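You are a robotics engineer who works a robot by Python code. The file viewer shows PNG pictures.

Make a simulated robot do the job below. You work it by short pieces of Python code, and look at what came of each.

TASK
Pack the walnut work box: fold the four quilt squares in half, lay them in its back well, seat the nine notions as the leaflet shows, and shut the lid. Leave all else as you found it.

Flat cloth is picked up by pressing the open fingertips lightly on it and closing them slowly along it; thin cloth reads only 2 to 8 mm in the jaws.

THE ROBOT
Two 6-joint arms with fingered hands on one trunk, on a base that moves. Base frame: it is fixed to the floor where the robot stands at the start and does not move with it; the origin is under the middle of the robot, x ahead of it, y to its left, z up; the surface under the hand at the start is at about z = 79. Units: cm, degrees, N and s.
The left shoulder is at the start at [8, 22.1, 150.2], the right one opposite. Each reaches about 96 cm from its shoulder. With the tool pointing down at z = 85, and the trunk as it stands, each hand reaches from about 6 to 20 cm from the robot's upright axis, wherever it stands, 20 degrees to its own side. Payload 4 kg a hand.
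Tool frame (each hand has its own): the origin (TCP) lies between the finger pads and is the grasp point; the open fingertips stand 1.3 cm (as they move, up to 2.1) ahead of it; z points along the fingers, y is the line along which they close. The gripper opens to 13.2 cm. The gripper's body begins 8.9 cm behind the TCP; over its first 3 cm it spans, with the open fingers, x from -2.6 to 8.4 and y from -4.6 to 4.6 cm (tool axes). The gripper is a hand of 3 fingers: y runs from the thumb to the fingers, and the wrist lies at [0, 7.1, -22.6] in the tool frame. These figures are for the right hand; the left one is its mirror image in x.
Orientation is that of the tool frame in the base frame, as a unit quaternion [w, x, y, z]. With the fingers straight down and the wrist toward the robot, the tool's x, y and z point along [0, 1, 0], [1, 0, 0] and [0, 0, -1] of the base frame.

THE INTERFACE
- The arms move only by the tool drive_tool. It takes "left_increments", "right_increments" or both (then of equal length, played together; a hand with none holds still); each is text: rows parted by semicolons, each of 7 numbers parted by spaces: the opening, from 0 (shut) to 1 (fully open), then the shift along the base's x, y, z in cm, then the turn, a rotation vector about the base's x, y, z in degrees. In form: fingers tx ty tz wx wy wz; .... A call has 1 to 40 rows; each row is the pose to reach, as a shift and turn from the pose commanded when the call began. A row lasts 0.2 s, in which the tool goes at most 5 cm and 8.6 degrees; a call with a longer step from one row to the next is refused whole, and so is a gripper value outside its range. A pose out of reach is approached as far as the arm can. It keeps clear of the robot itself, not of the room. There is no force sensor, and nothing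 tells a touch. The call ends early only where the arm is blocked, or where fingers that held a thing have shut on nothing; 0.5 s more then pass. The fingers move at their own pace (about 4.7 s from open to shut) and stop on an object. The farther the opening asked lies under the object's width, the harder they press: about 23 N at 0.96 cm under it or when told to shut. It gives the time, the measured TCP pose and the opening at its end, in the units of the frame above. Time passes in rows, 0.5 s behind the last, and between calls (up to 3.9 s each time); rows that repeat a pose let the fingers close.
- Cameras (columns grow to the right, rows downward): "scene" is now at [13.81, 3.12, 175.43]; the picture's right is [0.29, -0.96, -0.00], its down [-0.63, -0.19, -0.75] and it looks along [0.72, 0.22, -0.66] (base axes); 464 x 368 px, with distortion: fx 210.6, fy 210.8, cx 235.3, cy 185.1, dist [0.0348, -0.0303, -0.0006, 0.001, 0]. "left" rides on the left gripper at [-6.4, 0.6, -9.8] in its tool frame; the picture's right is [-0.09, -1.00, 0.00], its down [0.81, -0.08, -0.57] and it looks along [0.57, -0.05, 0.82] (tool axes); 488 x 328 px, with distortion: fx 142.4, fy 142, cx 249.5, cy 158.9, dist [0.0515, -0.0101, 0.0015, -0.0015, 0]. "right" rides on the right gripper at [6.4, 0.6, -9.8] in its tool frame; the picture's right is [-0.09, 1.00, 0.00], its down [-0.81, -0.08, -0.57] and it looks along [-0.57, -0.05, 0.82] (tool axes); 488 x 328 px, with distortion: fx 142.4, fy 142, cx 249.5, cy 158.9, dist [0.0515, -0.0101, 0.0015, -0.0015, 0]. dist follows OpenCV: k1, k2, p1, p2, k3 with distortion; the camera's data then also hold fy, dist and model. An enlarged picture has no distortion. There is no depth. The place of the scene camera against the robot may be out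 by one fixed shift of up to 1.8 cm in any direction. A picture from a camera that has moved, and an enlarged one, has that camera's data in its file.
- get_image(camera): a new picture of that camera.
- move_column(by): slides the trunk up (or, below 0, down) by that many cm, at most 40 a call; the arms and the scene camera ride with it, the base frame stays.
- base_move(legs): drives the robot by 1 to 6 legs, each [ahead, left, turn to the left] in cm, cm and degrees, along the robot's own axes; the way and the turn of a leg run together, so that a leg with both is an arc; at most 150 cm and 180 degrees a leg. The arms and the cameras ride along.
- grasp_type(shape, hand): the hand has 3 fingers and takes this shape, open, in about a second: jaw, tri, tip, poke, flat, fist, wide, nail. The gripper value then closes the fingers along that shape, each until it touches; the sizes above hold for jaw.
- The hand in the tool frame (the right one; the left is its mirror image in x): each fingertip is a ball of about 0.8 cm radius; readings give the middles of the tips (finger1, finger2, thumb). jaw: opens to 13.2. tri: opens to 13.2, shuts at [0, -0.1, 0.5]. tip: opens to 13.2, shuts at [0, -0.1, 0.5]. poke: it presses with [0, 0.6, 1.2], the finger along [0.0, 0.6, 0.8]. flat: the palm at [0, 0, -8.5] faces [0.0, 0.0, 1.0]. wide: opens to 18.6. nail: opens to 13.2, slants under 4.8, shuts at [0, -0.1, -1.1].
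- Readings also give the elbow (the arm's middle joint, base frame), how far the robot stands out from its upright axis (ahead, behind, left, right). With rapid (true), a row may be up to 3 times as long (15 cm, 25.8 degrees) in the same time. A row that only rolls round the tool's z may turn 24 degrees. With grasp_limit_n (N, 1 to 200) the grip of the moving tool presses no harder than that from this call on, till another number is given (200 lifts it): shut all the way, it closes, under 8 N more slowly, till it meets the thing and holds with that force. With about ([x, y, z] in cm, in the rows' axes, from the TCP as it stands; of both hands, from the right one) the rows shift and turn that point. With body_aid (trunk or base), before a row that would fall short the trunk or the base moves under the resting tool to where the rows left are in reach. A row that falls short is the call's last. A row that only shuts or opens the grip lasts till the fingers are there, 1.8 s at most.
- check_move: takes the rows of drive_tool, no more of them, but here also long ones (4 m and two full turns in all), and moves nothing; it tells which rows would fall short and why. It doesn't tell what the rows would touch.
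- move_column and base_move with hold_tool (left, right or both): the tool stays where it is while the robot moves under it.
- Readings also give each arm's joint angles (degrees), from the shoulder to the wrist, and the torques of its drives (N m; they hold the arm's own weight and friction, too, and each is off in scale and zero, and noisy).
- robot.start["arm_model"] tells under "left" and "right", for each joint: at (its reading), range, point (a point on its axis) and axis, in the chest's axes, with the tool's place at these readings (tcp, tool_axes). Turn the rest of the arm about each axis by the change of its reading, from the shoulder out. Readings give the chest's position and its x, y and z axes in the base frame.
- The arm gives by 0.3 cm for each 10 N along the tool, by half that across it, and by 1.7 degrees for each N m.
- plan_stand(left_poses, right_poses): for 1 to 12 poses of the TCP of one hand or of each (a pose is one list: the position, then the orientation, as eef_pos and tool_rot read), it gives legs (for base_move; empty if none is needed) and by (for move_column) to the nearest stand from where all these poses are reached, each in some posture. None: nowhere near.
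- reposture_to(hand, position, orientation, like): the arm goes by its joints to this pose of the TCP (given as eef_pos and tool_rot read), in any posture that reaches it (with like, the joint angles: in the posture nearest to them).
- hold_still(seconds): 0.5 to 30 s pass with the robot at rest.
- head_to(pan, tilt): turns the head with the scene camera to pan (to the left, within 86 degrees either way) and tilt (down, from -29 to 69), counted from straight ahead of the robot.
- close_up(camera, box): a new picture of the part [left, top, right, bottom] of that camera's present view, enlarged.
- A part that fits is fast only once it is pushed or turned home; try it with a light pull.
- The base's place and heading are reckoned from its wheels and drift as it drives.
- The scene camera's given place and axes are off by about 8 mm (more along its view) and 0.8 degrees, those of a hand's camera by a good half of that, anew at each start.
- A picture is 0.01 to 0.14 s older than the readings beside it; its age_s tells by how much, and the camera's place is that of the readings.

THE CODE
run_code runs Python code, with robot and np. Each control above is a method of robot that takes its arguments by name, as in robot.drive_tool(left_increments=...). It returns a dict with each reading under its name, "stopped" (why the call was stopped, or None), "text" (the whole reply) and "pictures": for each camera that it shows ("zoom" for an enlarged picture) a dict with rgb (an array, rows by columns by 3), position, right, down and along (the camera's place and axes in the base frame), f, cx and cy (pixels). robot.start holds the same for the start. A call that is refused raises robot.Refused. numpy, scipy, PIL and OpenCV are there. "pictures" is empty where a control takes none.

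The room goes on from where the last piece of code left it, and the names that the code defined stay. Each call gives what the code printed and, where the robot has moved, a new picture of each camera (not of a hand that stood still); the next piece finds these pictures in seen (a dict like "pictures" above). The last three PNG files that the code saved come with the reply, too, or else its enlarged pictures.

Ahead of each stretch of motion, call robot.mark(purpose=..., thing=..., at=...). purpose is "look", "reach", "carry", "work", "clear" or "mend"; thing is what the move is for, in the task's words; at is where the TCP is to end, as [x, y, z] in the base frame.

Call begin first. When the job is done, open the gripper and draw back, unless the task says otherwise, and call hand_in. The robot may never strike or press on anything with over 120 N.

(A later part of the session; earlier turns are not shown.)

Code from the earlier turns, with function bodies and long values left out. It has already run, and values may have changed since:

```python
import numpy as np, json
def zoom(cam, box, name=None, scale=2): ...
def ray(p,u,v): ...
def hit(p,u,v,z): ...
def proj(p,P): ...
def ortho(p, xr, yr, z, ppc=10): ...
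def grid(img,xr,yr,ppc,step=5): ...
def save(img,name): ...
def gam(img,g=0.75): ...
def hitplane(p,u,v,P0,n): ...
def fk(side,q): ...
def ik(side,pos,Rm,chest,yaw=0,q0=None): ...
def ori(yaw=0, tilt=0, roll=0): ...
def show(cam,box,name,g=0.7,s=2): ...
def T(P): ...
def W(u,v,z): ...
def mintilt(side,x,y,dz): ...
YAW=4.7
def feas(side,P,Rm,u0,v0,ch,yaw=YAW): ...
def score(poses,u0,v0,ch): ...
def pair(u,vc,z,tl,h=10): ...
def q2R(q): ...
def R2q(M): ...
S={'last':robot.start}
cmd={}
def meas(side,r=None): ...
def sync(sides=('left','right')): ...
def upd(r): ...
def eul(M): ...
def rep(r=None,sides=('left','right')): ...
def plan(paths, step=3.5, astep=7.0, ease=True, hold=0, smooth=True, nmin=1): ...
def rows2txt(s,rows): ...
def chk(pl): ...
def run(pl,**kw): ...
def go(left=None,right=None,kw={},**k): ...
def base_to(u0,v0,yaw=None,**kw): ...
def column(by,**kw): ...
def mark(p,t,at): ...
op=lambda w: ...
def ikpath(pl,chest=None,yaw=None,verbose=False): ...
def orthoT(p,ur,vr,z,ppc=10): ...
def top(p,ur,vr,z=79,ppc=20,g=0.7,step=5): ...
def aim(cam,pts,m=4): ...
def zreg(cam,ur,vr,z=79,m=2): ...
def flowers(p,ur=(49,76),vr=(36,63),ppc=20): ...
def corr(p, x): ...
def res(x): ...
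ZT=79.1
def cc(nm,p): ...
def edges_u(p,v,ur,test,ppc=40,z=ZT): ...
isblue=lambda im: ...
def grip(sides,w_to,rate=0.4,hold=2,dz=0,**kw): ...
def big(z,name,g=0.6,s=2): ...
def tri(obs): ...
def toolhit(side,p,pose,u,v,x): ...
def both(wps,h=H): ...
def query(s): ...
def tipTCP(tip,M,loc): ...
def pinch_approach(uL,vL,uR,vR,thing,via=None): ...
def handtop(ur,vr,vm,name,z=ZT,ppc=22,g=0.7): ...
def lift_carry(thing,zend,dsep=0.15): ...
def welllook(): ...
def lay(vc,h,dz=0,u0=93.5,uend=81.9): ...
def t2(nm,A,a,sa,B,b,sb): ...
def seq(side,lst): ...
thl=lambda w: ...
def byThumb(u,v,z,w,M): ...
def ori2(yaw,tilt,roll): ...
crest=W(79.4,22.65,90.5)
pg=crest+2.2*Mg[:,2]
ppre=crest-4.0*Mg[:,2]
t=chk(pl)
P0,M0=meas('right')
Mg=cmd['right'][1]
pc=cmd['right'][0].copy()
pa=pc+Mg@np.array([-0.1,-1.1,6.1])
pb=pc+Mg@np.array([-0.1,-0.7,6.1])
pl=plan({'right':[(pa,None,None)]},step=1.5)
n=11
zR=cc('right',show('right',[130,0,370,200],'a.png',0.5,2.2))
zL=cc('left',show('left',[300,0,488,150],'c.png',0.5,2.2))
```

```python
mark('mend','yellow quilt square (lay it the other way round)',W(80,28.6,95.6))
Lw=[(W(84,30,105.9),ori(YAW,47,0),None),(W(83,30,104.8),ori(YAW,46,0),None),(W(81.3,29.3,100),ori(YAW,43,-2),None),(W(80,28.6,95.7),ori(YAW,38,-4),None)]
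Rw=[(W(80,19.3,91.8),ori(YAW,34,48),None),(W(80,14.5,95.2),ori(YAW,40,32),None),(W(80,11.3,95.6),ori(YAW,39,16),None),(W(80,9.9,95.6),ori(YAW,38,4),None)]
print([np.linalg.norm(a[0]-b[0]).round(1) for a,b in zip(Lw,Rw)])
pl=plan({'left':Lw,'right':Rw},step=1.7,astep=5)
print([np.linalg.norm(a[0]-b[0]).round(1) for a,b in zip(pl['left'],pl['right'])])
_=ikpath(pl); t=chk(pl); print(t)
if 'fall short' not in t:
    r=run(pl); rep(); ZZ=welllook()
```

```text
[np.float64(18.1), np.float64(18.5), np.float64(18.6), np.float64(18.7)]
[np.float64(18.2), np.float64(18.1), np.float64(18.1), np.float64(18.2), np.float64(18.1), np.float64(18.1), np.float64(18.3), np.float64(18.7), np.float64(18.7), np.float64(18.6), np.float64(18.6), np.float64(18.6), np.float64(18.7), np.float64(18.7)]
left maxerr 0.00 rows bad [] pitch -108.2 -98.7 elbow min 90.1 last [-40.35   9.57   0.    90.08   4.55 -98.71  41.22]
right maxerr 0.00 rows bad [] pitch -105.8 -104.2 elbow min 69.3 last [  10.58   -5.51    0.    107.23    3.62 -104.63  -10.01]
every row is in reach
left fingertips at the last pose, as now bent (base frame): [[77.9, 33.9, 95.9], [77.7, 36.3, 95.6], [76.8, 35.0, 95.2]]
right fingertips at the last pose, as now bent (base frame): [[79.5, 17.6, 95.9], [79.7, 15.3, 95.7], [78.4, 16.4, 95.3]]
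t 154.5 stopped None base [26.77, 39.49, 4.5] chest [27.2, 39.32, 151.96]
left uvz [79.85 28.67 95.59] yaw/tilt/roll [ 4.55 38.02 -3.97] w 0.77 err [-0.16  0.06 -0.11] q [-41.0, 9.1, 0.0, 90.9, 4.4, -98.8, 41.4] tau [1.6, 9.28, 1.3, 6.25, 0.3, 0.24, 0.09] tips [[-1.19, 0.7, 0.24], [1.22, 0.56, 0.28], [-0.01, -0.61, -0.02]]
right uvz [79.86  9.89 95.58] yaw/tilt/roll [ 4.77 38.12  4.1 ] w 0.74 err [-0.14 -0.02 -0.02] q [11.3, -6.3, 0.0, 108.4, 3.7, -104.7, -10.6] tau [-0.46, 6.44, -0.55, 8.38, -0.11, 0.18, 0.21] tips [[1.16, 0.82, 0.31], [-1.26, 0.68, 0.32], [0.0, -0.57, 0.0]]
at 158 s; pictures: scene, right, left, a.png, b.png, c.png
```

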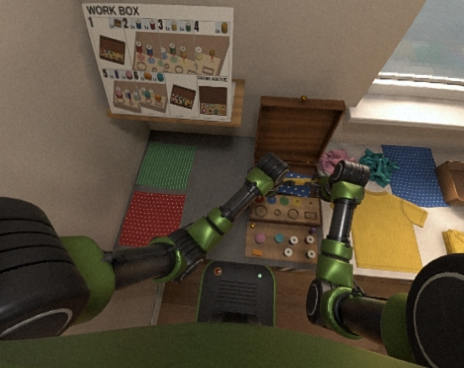

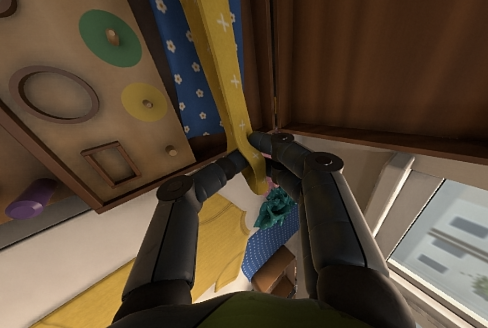

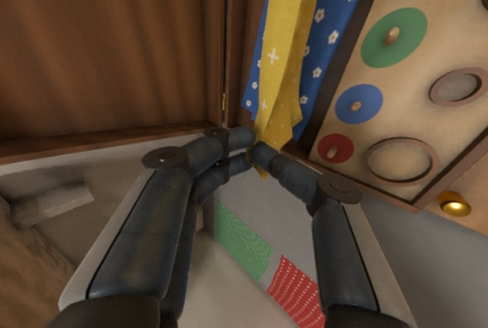

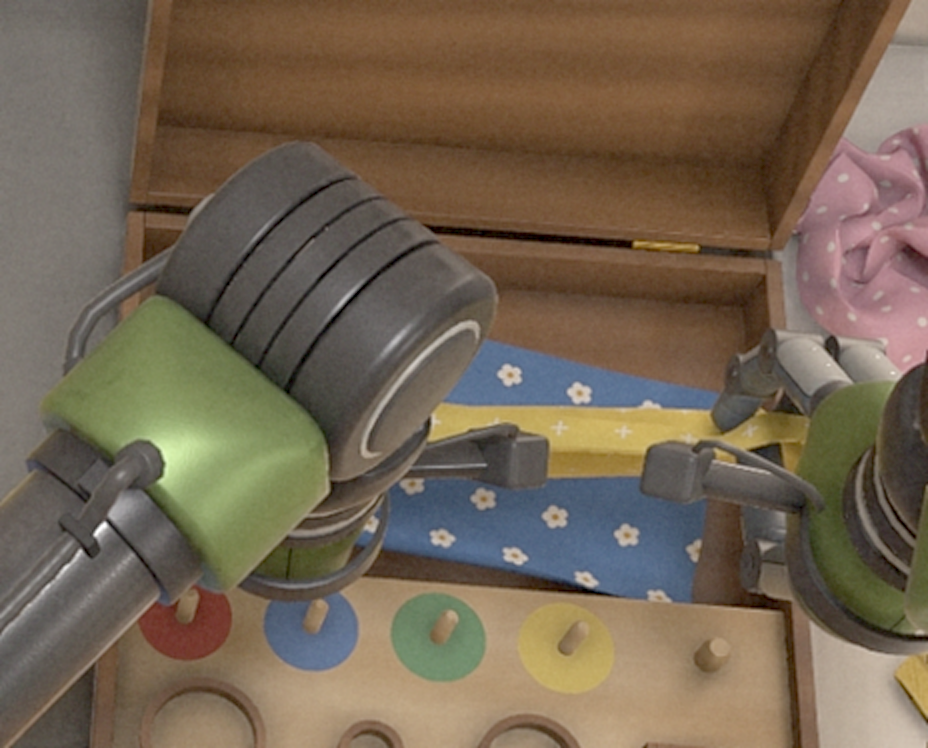

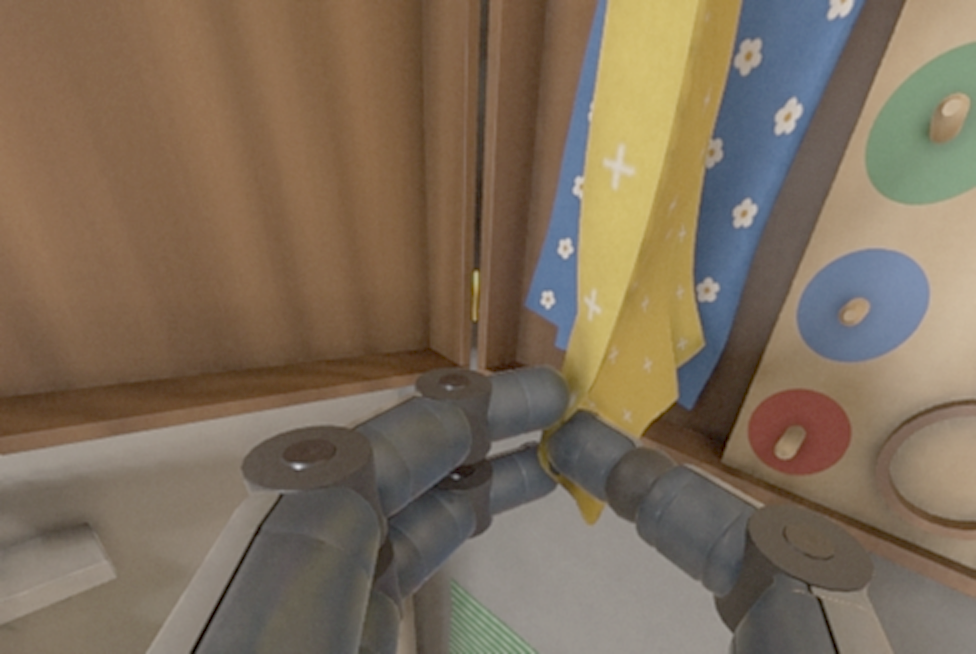

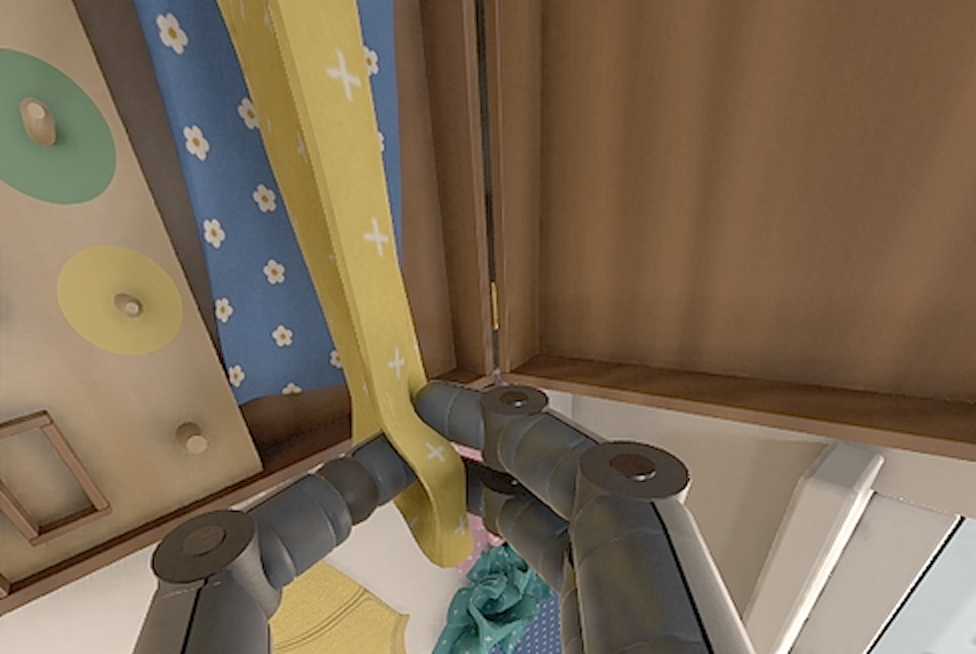

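```python
zs_,zL,zR=ZZ
for zz in (83,85,87): print(zz,'scene',T(hit(zs_,590/2,478/2,zz)),'L far corner',T(hit(zL,705/2,345/2,zz)),'L near corner',T(hit(zL,678/2,402/2,zz)),'L sil',T(hit(zL,742/2,0,zz)),'R',T(hit(zR,352/2,440/2,zz)),T(hit(zR,216/2,0,zz)))
def both2(wps,vl,vr):
    return {'left':[(W(u,vl,z),ori(YAW,t,-4),o) for u,z,t,o in wps],'right':[(W(u,vr,z+0.0),ori(YAW,t,4),o) for u,z,t,o in wps]}
rev=[(78.3,94.3,37,None),(79.3,92.6,35,None),(82,90.6,33,None),(85.3,88.0,31,None),(88.3,85.2,29,None),(90.3,83.2,27,None),(91.3,82.1,25,None)]
pl=plan(both2(rev,28.4,9.6),step=[1.0,0.8,1.2,1.3,1.3,1.1,0.7])
c=np.array(S['last']['chest position'])
for dz in (-4,-5,-6): print(dz); _=ikpath(pl,chest=c+[0,0,dz])
```

```text
83 scene [83.78 12.46 83.  ] L far corner [80.44 27.82 83.  ] L near corner [80.84 30.95 83.  ] L sil [83.08 16.04 83.  ] R [83.59  3.71 83.  ] [82.64 22.77 83.  ]
85 scene [82.82 13.03 85.  ] L far corner [79.87 27.35 85.  ] L near corner [80.24 30.18 85.  ] L sil [82.26 16.71 85.  ] R [82.73  4.81 85.  ] [81.86 22.09 85.  ]
87 scene [81.87 13.59 87.  ] L far corner [79.3  26.88 87.  ] L near corner [79.63 29.41 87.  ] L sil [81.43 17.38 87.  ] R [81.86  5.91 87.  ] [81.08 21.41 87.  ]
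-4
left maxerr 0.00 rows bad [] pitch -105.0 -74.9 elbow min 18.3 last [-29.78  44.85   0.    18.34  11.34 -74.86  25.37]
right maxerr 0.00 rows bad [] pitch -111.2 -96.0 elbow min 58.1 last [  7.56  22.25   0.    58.14   1.8  -96.02  -8.33]
-5
left maxerr 0.00 rows bad [] pitch -106.6 -80.5 elbow min 28.0 last [-29.78  40.87   0.    28.03  11.09 -80.47  26.51]
right maxerr 0.00 rows bad [] pitch -112.9 -98.0 elbow min 60.7 last [  7.56  21.73   0.    60.67   1.8  -98.02  -8.27]
-6
left maxerr 0.00 rows bad [] pitch -108.2 -84.0 elbow min 33.7 last [-29.77  38.84   0.    33.68  11.   -84.02  27.2 ]
right maxerr 0.00 rows bad [] pitch -114.6 -100.0 elbow min 63.0 last [  7.56  21.29   0.    63.04   1.81 -99.95  -8.2 ]
at 158 s; pictures: none, as the robot has not moved
```

```python
mark('mend','yellow quilt square (lay it the other way round)',W(91.5,28.7,82.1))
keep=dict(cmd)
r=upd(robot.move_column(by=-5.3,hold_tool='both')); rep()
for s_ in keep:
    if np.linalg.norm(meas(s_)[0]-keep[s_][0])>0.6: sync([s_])
revL=[(78.0,94.6,37),(79.2,92.8,35),(82,90.7,33),(85.3,88.0,31),(88.3,85.2,29),(90.5,83.2,27),(91.7,82.1,26)]
tR=[37,35,33,29,24,18,14]
pl=plan({'left':[(W(u,28.7,z),ori(YAW,t,-4),None) for u,z,t in revL],'right':[(W(u-0.1*i,9.9,z),ori(YAW,t2_,4),None) for i,((u,z,t),t2_) in enumerate(zip(revL,tR))]},step=[1.0,0.8,1.2,1.3,1.3,1.1,0.7])
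_=ikpath(pl); t=chk(pl); print(t)
if 'fall short' not in t:
    r=run(pl); rep(); ZZ=welllook()
```

```text
t 159.9 stopped None base [26.77, 39.49, 4.5] chest [27.21, 39.31, 146.66]
left uvz [79.84 28.62 95.59] yaw/tilt/roll [ 4.5  38.02 -4.12] w 0.74 err [-0.16  0.01 -0.11] q [-41.0, 10.2, 0.0, 98.4, 4.6, -107.3, 42.1] tau [1.36, 9.81, 1.41, 6.63, 0.13, 0.18, 0.12] tips [[-1.19, 0.7, 0.24], [1.22, 0.56, 0.28], [-0.01, -0.61, -0.02]]
right uvz [79.86  9.93 95.63] yaw/tilt/roll [ 4.77 38.12  4.1 ] w 0.74 err [-0.14  0.02  0.03] q [11.2, -4.9, 0.0, 116.1, 3.9, -113.6, -9.9] tau [-0.58, 7.4, 0.05, 7.32, 0.13, 0.16, 0.12] tips [[1.16, 0.82, 0.31], [-1.26, 0.68, 0.32], [-0.03, -0.41, -0.03]]
left maxerr 0.00 rows bad [] pitch -107.3 -81.2 elbow min 31.0 last [-29.52  39.56   0.    30.95  10.54 -81.2   26.65]
right maxerr 0.00 rows bad [] pitch -113.6 -104.2 elbow min 46.9 last [   6.64   30.77    0.     46.94    0.56 -104.21   -7.75]
every row is in reach
left fingertips at the last pose, as now bent (base frame): [[89.6, 35.0, 82.1], [89.4, 37.4, 81.8], [88.4, 36.1, 81.7]]
right fingertips at the last pose, as now bent (base frame): [[90.6, 18.6, 82.0], [90.7, 16.2, 81.9], [89.5, 17.3, 82.0]]
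t 165.7 stopped None base [26.77, 39.49, 4.5] chest [27.39, 39.3, 146.68]
left uvz [91.57 28.71 81.99] yaw/tilt/roll [ 4.64 26.04 -4.07] w 0.74 err [-0.13  0.   -0.11] q [-30.1, 37.2, 0.0, 35.8, 10.4, -83.1, 27.3] tau [1.66, 15.62, 1.55, 5.23, 0.27, 0.2, 0.07] tips [[-1.19, 0.7, 0.24], [1.22, 0.56, 0.28], [-0.01, -0.61, -0.02]]
right uvz [90.99  9.92 82.07] yaw/tilt/roll [ 4.56 14.14  3.85] w 0.74 err [-0.11  0.01 -0.03] q [7.0, 28.7, 0.0, 51.2, 0.5, -105.8, -7.7] tau [-0.57, 17.58, -1.05, 6.37, -0.02, -0.03, 0.23] tips [[1.16, 0.82, 0.31], [-1.26, 0.68, 0.32], [-0.03, -0.41, -0.03]]
at 166 s; pictures: scene, right, left, a.png, b.png, c.png
```

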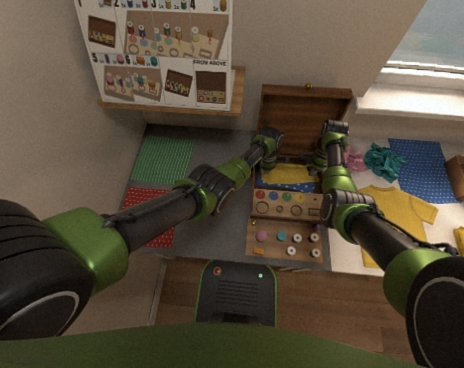

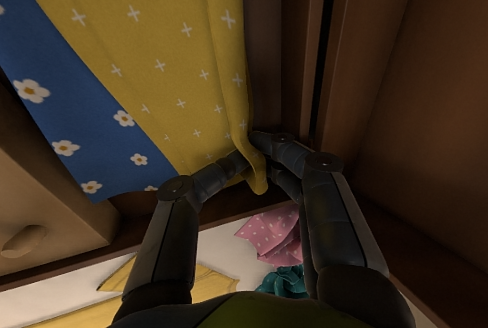

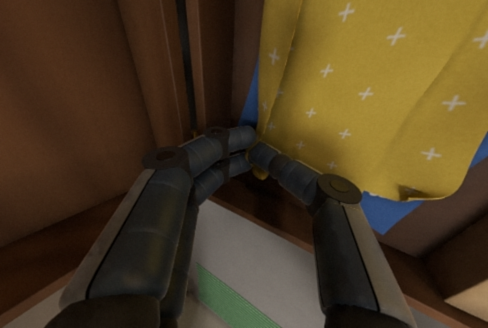

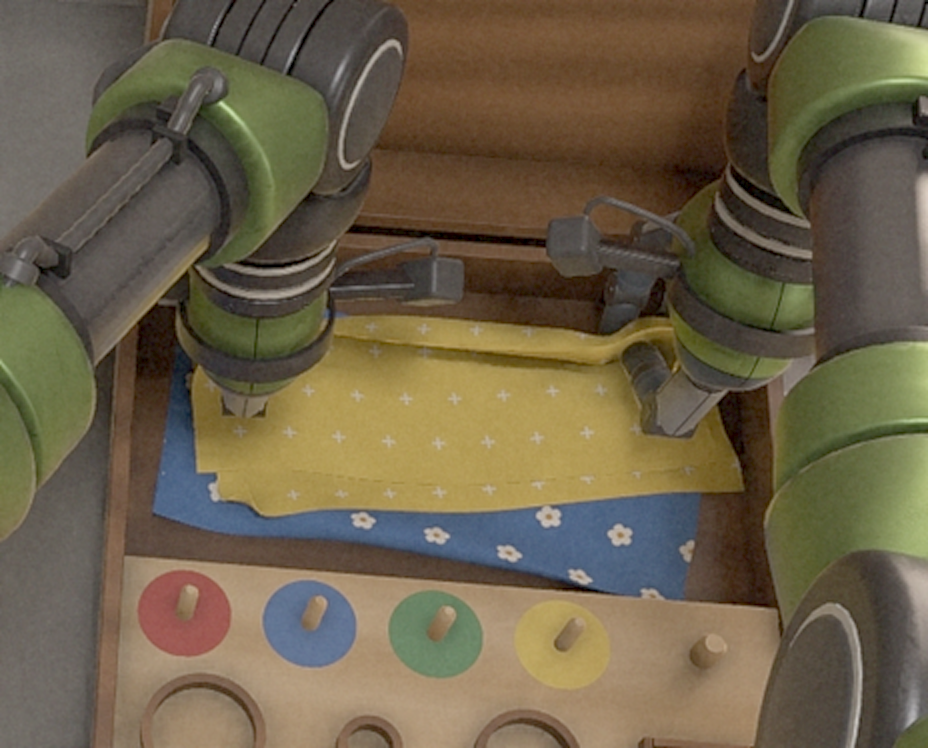

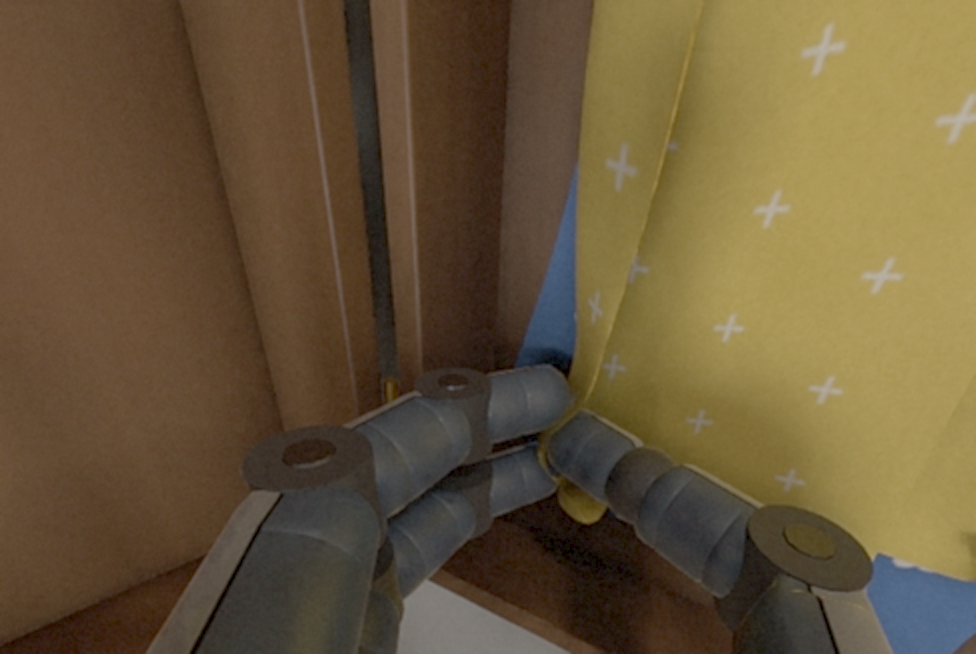

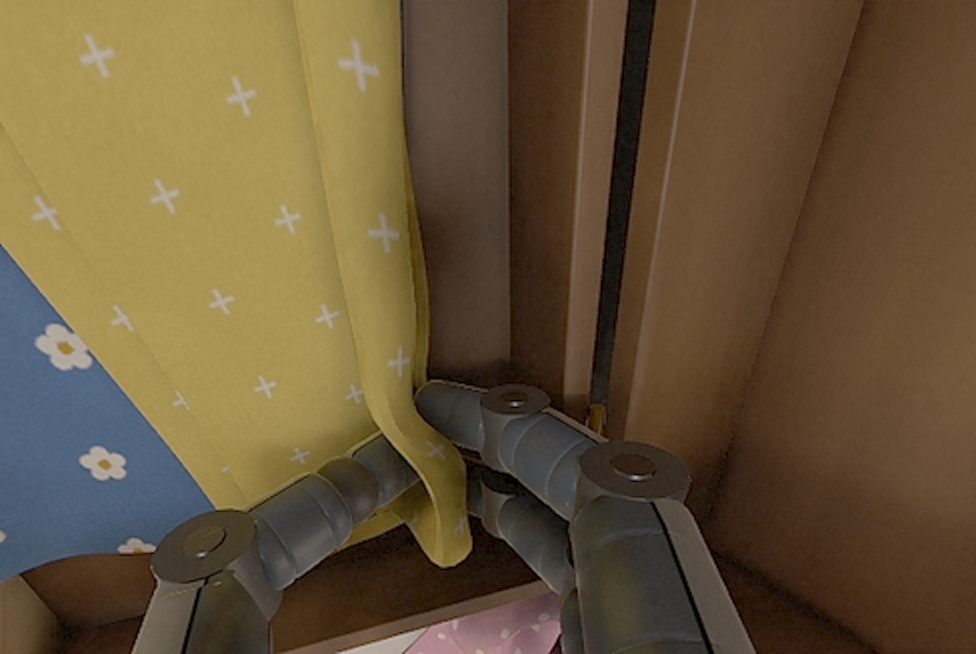

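```python
mark('clear','yellow quilt square',W(93,28.7,89))
o=op(1.6)
Lp=[(91.9,82.2,26),(92.1,82.3,26),(92.15,82.4,26),(92.15,82.4,26),(92.25,83.0,27),(92.4,83.7,29),(93.2,84.4,31),(94.1,84.8,32),(94.8,85.0,33),(94.8,86.0,33),(94,88,33),(92.5,90,33)]
Rp=[(91.3,82.2,14),(91.6,82.3,14),(91.9,82.4,14),(92.1,82.5,15),(92.15,83.2,16),(92.25,84.0,18),(93.1,84.6,20),(94.0,84.8,21),(94.8,84.9,22),(94.8,86.0,24),(94,88,27),(92.5,90,30)]
pl={'left':[(W(u,28.7,z),ori(YAW,t,-4),o) for u,z,t in Lp],'right':[(W(u,9.9,z),ori(YAW,t,4),o) for u,z,t in Rp]}
_=ikpath(pl); t=chk(pl); print(t)
if 'fall short' not in t:
    r=run(pl); rep(); ZZ=welllook()
```

```text
left maxerr 0.00 rows bad [] pitch -94.9 -81.2 elbow min 30.5 last [-30.64  29.31   0.    61.43   7.15 -94.89  30.96]
right maxerr 0.00 rows bad [] pitch -107.8 -101.9 elbow min 45.1 last [   7.3    18.29    0.     78.9     2.7  -107.84   -7.25]
every row is in reach
left fingertips at the last pose, as now bent (base frame): [[90.4, 35.1, 90.1], [90.2, 37.4, 89.8], [89.2, 36.1, 89.6]]
right fingertips at the last pose, as now bent (base frame): [[92.0, 18.7, 90.2], [92.1, 16.3, 90.0], [90.9, 17.4, 89.8]]
t 168.6 stopped None base [26.76, 39.49, 4.6] chest [27.34, 39.31, 146.67]
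left uvz [92.4  28.75 89.86] yaw/tilt/roll [ 4.59 32.93 -4.23] w 1.54 err [-0.11  0.04 -0.14] q [-31.0, 28.8, 0.0, 62.8, 7.2, -95.3, 30.9] tau [1.13, 14.81, 1.6, 6.17, 0.23, 0.16, 0.15] tips [[-1.2, 1.61, 0.47], [1.17, 1.55, 0.46], [0.0, -1.69, 0.46]]
right uvz [92.38  9.9  89.94] yaw/tilt/roll [ 4.71 29.88  4.12] w 1.66 err [-0.12 -0.01 -0.06] q [7.8, 17.6, 0.0, 80.5, 2.7, -108.5, -7.4] tau [-0.57, 14.29, -0.54, 7.51, 0.09, 0.26, 0.0] tips [[1.25, 1.64, 0.51], [-1.17, 1.6, 0.52], [-0.01, -1.67, 0.36]]
at 169 s; pictures: scene, right, left, a.png, b.png, c.png
```

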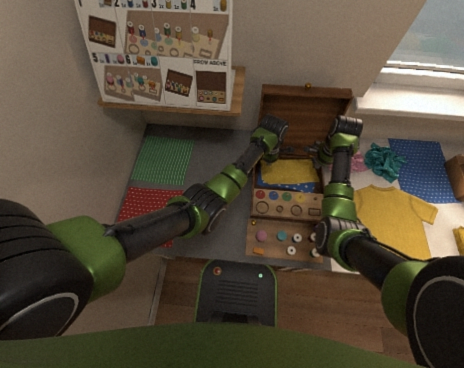

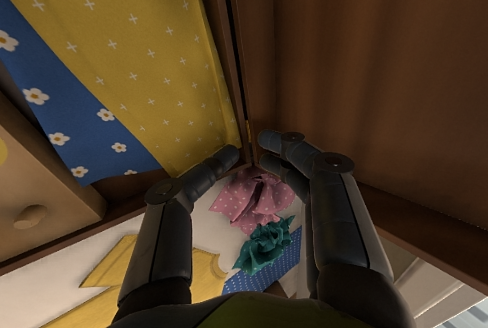

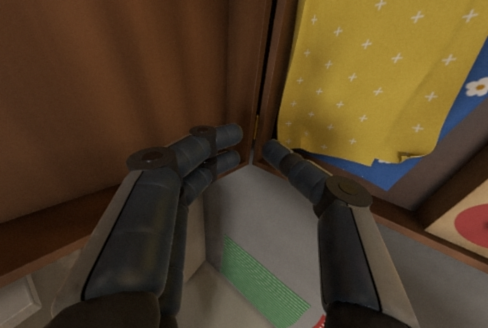

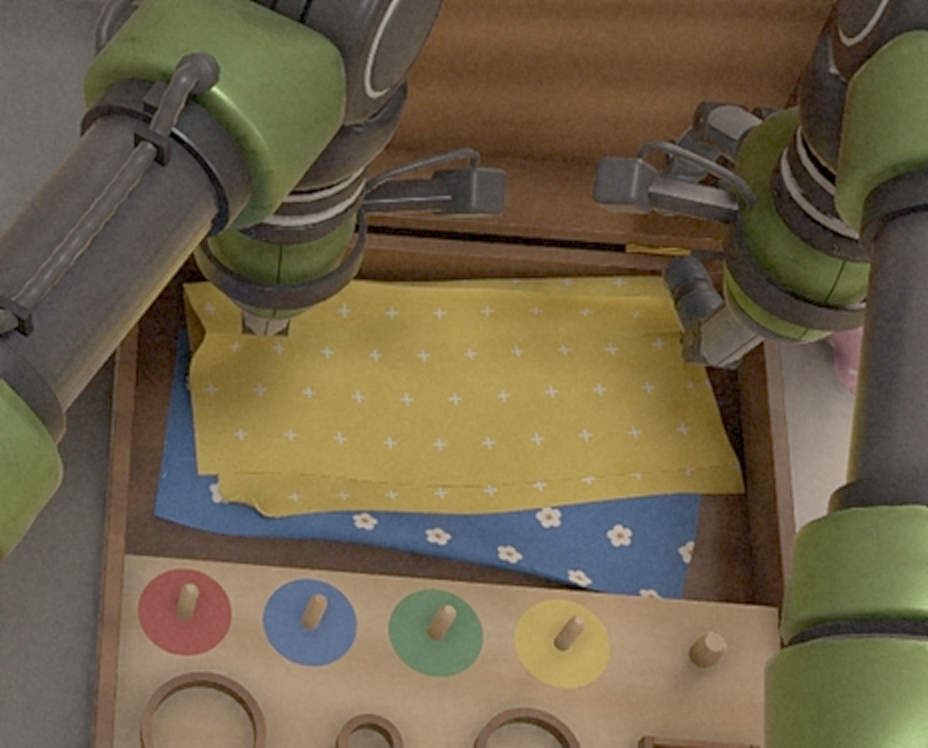

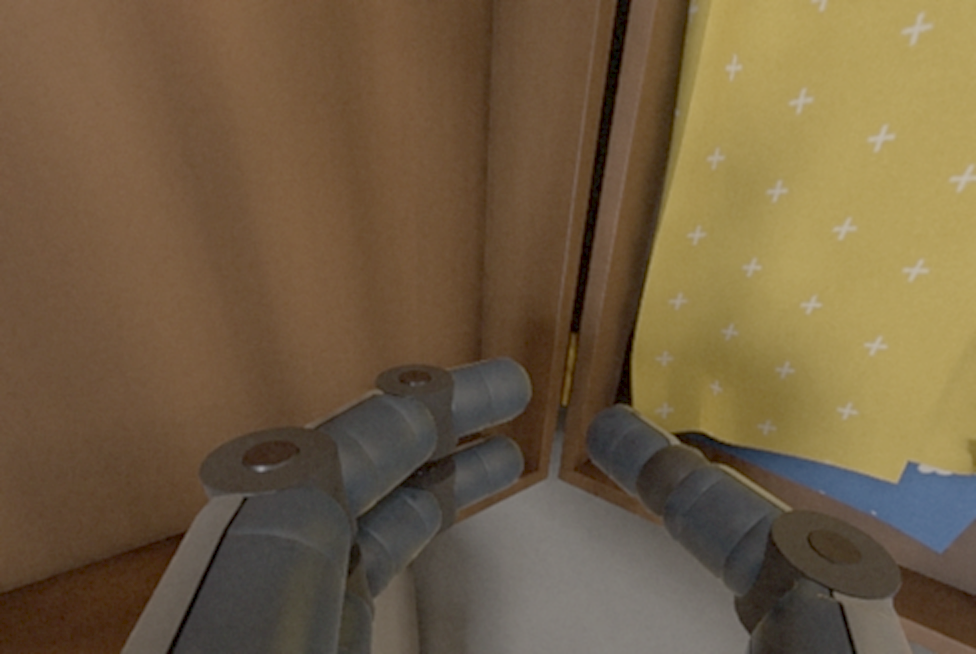

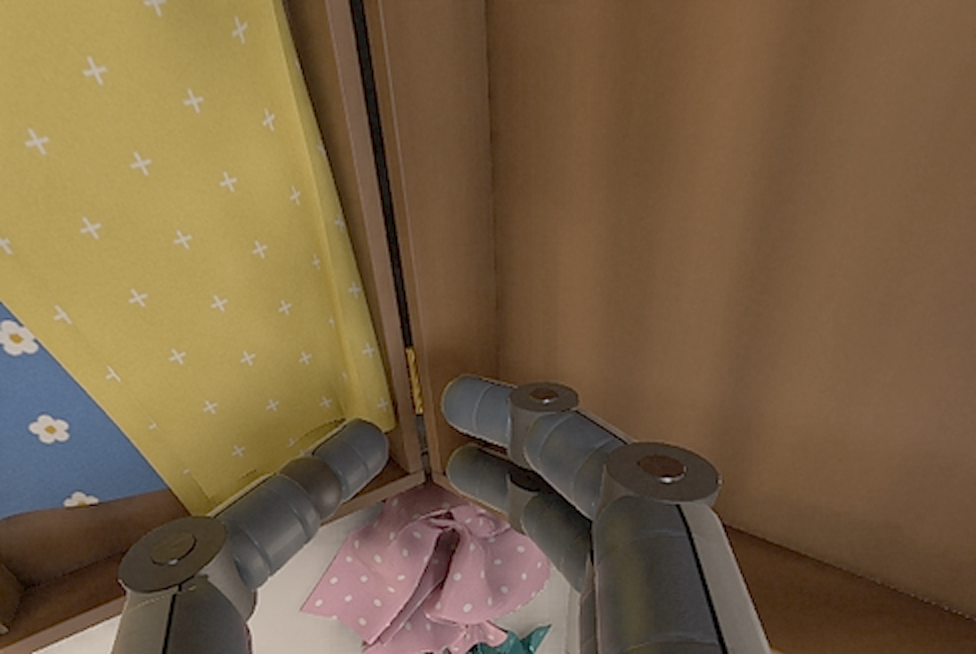

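```python
zs_,zL,zR=ZZ
t2('crest cross R',zs_,(620,282),2,zR,(354,290),2); 
mark('reach','red quilt square',W(62.7,67.4,80.1))
column(6.9)
Md=ori(YAW,0.8)
pl=plan({'left':[(W(81,42,95),ori(YAW,31),1.0),(W(67,61,88),ori(YAW,17),1.0),(W(62.7,67.4,82.5),ori(YAW,5),1.0),(W(62.7,67.4,81.0),ori(YAW,1.5),1.0)],
         'right':[(W(87,11,95.5),ori(YAW,31),op(4.5)),(W(79,13,93),ori(YAW,28),op(4.5)),(W(75,14,92),ori(YAW,26),op(4.5)),(W(75,14,92),ori(YAW,26),op(4.5))]},step=[4,4,2.5,0.8],astep=6)
_=ikpath(pl); t=chk(pl); print(t)
if 'fall short' not in t:
    r=run(pl); rep()
    ur=(46,80); vr=(56,94)
    z=zreg('scene',ur,vr); save(np.hstack([top(cc('scene',z),ur,vr,ZT,14),top(cc('left',robot.get_image(camera='left')['pictures']['left']),ur,vr,ZT,14)]),'a.png')
```

```text
crest cross R [91.62 13.01 88.36] 0.96
left maxerr 0.00 rows bad [] pitch -112.7 -96.9 elbow min 66.4 last [  15.42   -5.73    0.     81.    -10.24 -112.68  -15.97]
right maxerr 0.00 rows bad [] pitch -109.3 -107.5 elbow min 80.2 last [   1.15   -7.14    0.    102.25   -0.36 -109.33   -1.42]
every row is in reach
left fingertips at the last pose, as now bent (base frame): [[58.7, 71.3, 80.6], [58.5, 73.7, 80.6], [55.3, 72.2, 80.6]]
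right fingertips at the last pose, as now bent (base frame): [[75.2, 21.4, 92.3], [75.4, 19.0, 92.3], [72.3, 20.0, 90.9]]
t 174.8 stopped None base [26.77, 39.49, 4.5] chest [27.14, 39.44, 153.6]
left uvz [62.67 67.44 80.99] yaw/tilt/roll [4.62 1.55 0.18] w 13.15 err [-0.04  0.04 -0.01] q [14.8, -6.0, 0.0, 81.7, -10.2, -112.8, -15.7] tau [0.74, 3.75, 1.36, 5.31, 0.22, -0.3, 0.13] tips [[-1.23, 7.34, 0.46], [1.2, 7.42, 0.49], [0.0, -7.47, 0.31]]
right uvz [75.06 13.99 92.08] yaw/tilt/roll [ 4.66 26.26 -0.01] w 4.42 err [ 0.06 -0.01  0.08] q [1.8, -7.6, 0.0, 103.2, -0.4, -109.2, -1.8] tau [0.58, 6.91, -0.43, 6.98, -0.14, 0.11, 0.06] tips [[1.11, 3.01, 0.52], [-1.24, 3.03, 0.56], [-0.05, -3.07, 0.39]]
at 175 s; pictures: scene, right, left, a.png
```

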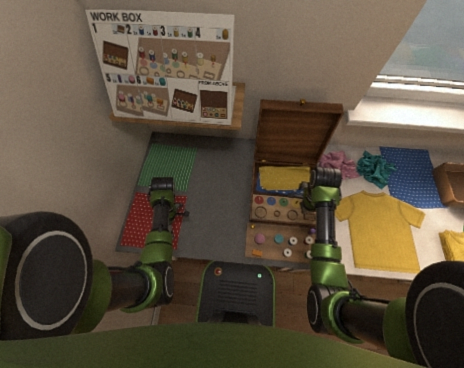

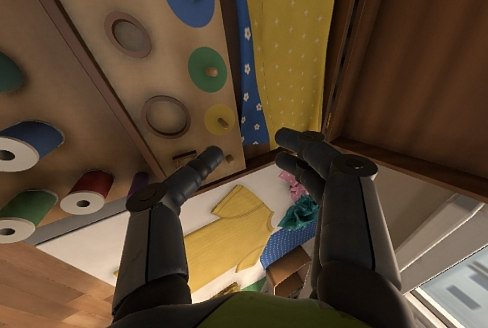

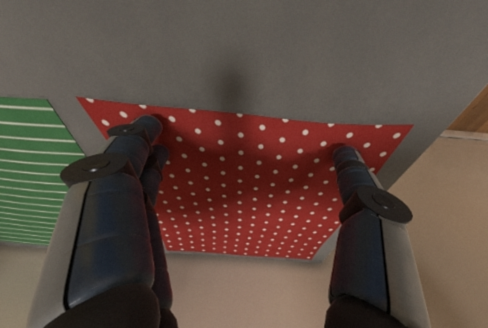

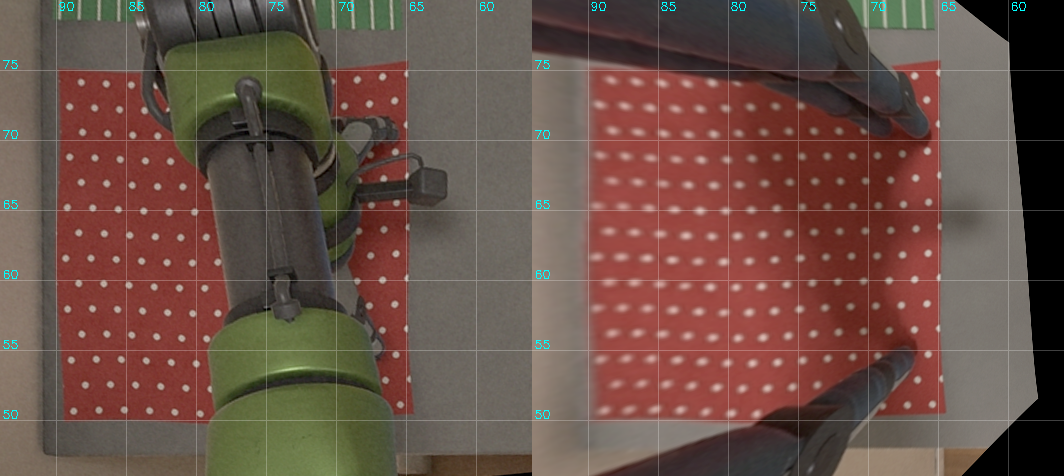

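```python
mark('work','red quilt square (draw it away from the wall)',W(67,40.9,80.1))
Md=ori(YAW,0.7)
pl=plan({'left':[(W(62.7,67.4,80.05),Md,None),(W(67.0,40.9,80.05),Md,None)]},step=[0.5,2.3])
_=ikpath(pl); r=run(pl); rep(sides=['left'])
ur=(50,84); vr=(32,68)
z=zreg('scene',ur,vr); save(np.hstack([top(cc('scene',z),ur,vr,ZT,15),top(cc('left',robot.get_image(camera='left')['pictures']['left']),ur,vr,ZT,15)]),'a.png')
```

```text
left maxerr 0.00 rows bad [] pitch -112.9 -107.0 elbow min 63.4 last [ -26.75    8.01    0.     63.43   17.56 -106.99   26.69]
t 178.3 stopped None base [26.77, 39.5, 4.6] chest [27.11, 39.45, 153.6]
left uvz [66.88 41.03 80.33] yaw/tilt/roll [ 3.89 -0.31  0.33] w 13.18 err [-0.13  0.12  0.28] q [-27.2, 7.9, 0.0, 64.3, 17.3, -108.6, 26.6] tau [0.15, 7.84, 1.42, 4.84, 1.27, 1.53, -0.23] tips [[-1.23, 7.34, 0.46], [1.2, 7.42, 0.49], [-0.01, -7.4, 0.48]]
at 178 s; pictures: scene, left, a.png
```

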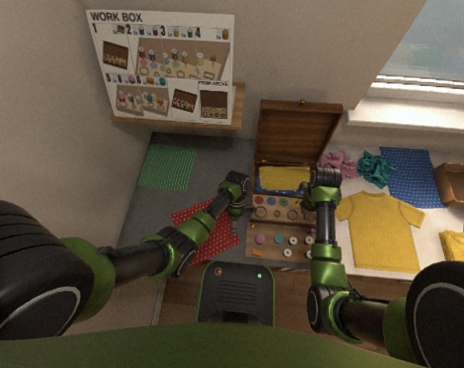

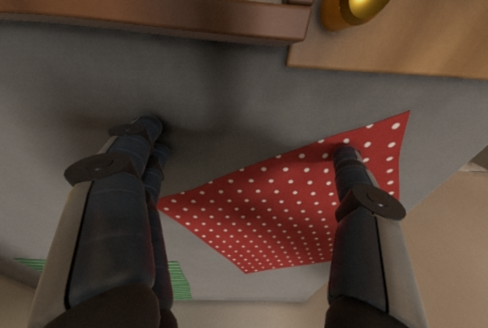

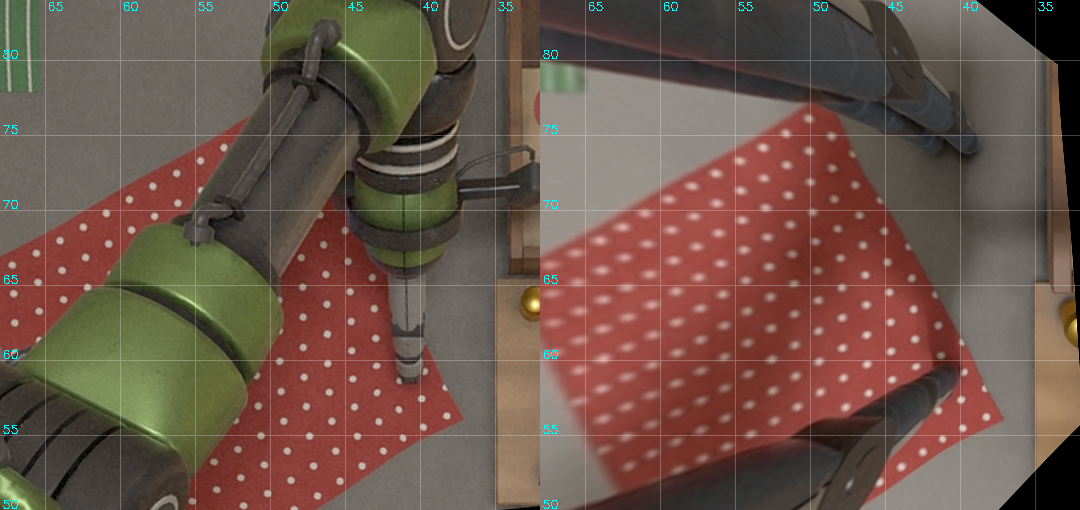

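```python
ur=(38,84); vr=(32,78)
z=zreg('scene',ur,vr); save(top(cc('scene',z),ur,vr,ZT,18),'a.png'); save(top(cc('left',robot.get_image(camera='left')['pictures']['left']),ur,vr,ZT,18),'b.png')
```

```text
at 178 s; pictures: a.png, b.png
```

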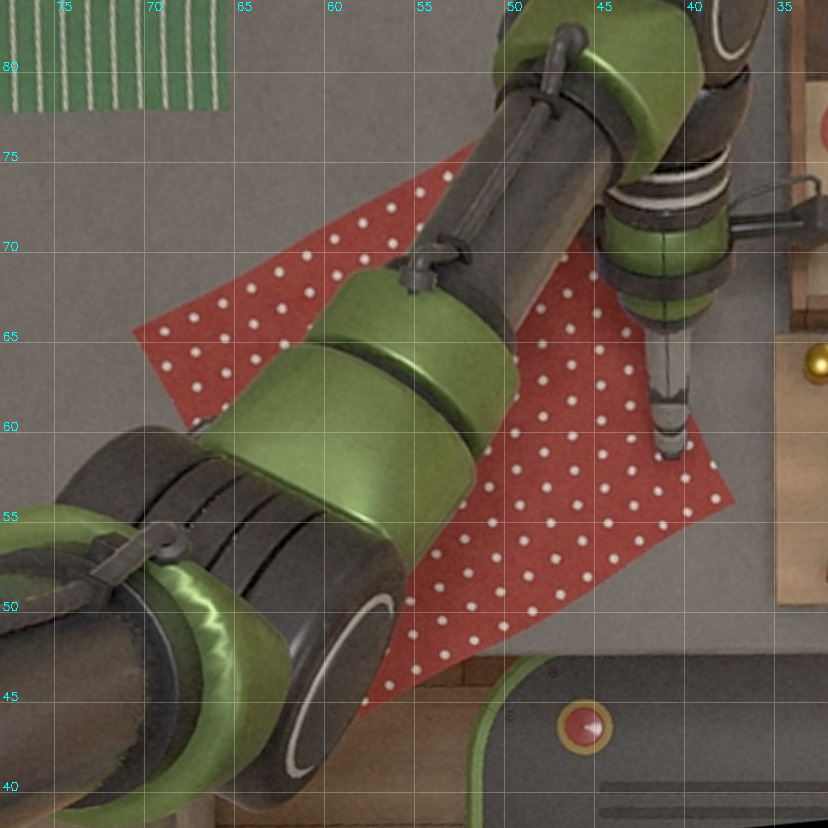

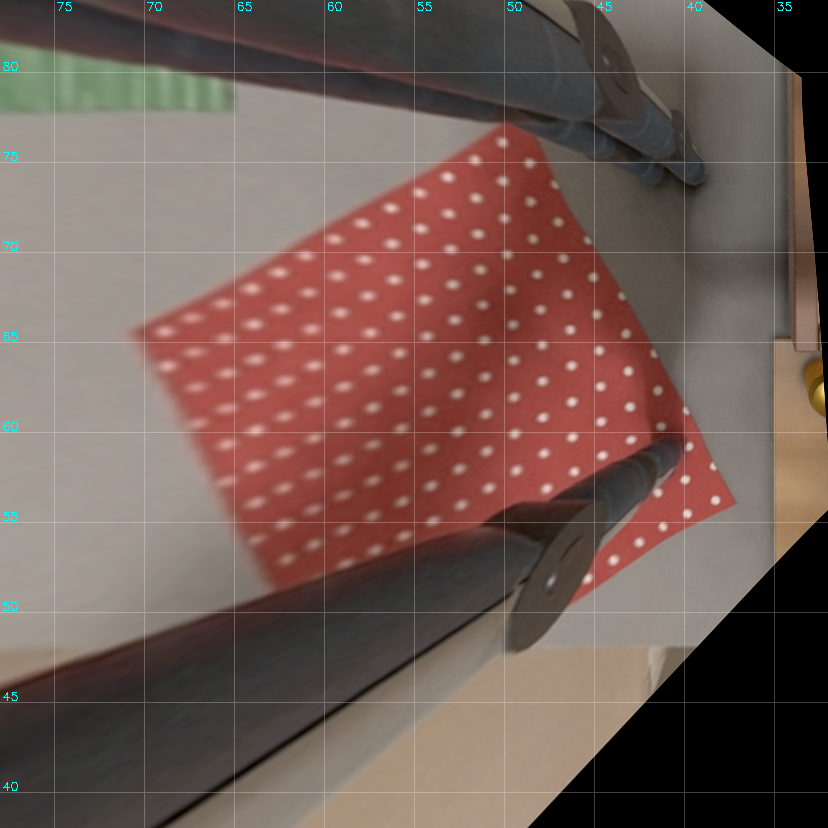

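```python
def pinch_pts(A,B,C,D,off=1.75,inset=2.6):
    # A near-right, B far-right, C far-left, D near-left (u,v)
    A,B,C,D=[np.array(x,float) for x in (A,B,C,D)]
    mr=(A+B)/2+off*(B-A)/np.linalg.norm(B-A); ml=(C+D)/2+off*(C-D)/np.linalg.norm(C-D)
    d=(ml-mr)/np.linalg.norm(ml-mr)
    return ml-inset*d, mr+inset*d, YAW+np.degrees(np.arctan2(-d[0],d[1]))
pL_,pR_,yw=pinch_pts((56.1,37.2),(78.0,49.0),(65.6,70.7),(43.8,58.8)); print(pL_,pR_,yw)
o5=op(5.2)
pl=plan({'left':[(W(66.5,42,83),ori(YAW,5),o5),(W(60,57,85),ori(yw-8,9),o5),(W(*pL_,84),ori(yw,6),o5),(W(*pL_,82.8),ori(yw,3),o5),(W(*pL_,81.2),ori(yw,0.6),o5)],
         'right':[(W(74.5,16,92),ori(YAW,26),o5),(W(71,29,90.5),ori(YAW+10,22),o5),(W(68.5,40,87),ori(yw-8,12),o5),(W(*pR_,83.3),ori(yw,4),o5),(W(*pR_,81.2),ori(yw,0.6),o5)]},step=[1.5,3.5,3,2.5,1.0],astep=6.5)
_=ikpath(pl); t=chk(pl); print(len(pl['left']),t)
```

```text
[57.52 63.33] [67.3  46.19] 34.401641986221236
left maxerr 0.00 rows bad [] pitch -113.9 -108.0 elbow min 66.9 last [  16.6   -13.94    0.     88.78    9.05 -113.45   13.94]
right maxerr 0.00 rows bad [] pitch -112.9 -102.9 elbow min 37.6 last [ -44.43   26.82    0.     37.59    9.59 -102.89   13.47]
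17 every row is in reach
left fingertips at the last pose, as now bent (base frame): [[58.9, 71.0, 80.8], [57.6, 73.0, 80.9], [45.9, 63.6, 80.7]]
right fingertips at the last pose, as now bent (base frame): [[65.1, 54.2, 80.8], [66.5, 52.3, 80.8], [60.8, 49.8, 80.8]]
at 178 s; pictures: scene
```

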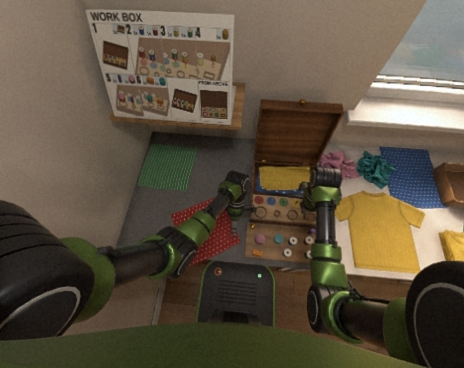

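```python
mark('reach','red quilt square',W(*pL_,80.0))
r=run(pl); rep()
def fused(ur,vr,name,ppc=22,z=ZT):
    a=orthoT(cc('left',robot.get_image(camera='left')['pictures']['left']),ur,vr,z,ppc); b=orthoT(cc('right',robot.get_image(camera='right')['pictures']['right']),ur,vr,z,ppc)
    m=(a.sum(2)>0)[...,None]; save(grid(gam(np.where(m,a,b)),ur,vr,ppc),name)
ur=(40,82); vr=(34,74)
fused(ur,vr,'a.png'); z=zreg('scene',ur,vr); save(top(cc('scene',z),ur,vr,ZT,22),'b.png')
```

```text
t 183.1 stopped None base [26.77, 39.49, 4.5] chest [27.15, 39.57, 153.6]
left uvz [57.51 63.34 81.23] yaw/tilt/roll [34.05  0.82  0.17] w 5.18 err [-0.01  0.01  0.03] q [16.3, -14.7, 0.0, 89.9, 8.9, -113.3, 13.9] tau [0.62, 0.0, 1.6, 5.72, 0.46, -0.29, 0.15] tips [[-1.19, 3.43, 0.53], [1.26, 3.35, 0.57], [0.09, -3.5, 0.37]]
right uvz [67.33 46.28 81.29] yaw/tilt/roll [34.46  0.82 -0.09] w 5.15 err [0.02 0.09 0.09] q [-44.7, 25.2, 0.0, 41.1, 9.6, -104.2, 14.2] tau [-0.83, 14.99, -0.99, 5.81, 0.13, -0.37, 0.31] tips [[1.18, 3.36, 0.48], [-1.22, 3.47, 0.53], [0.04, -3.43, 0.35]]
at 183 s; pictures: scene, right, left, a.png, b.png
```

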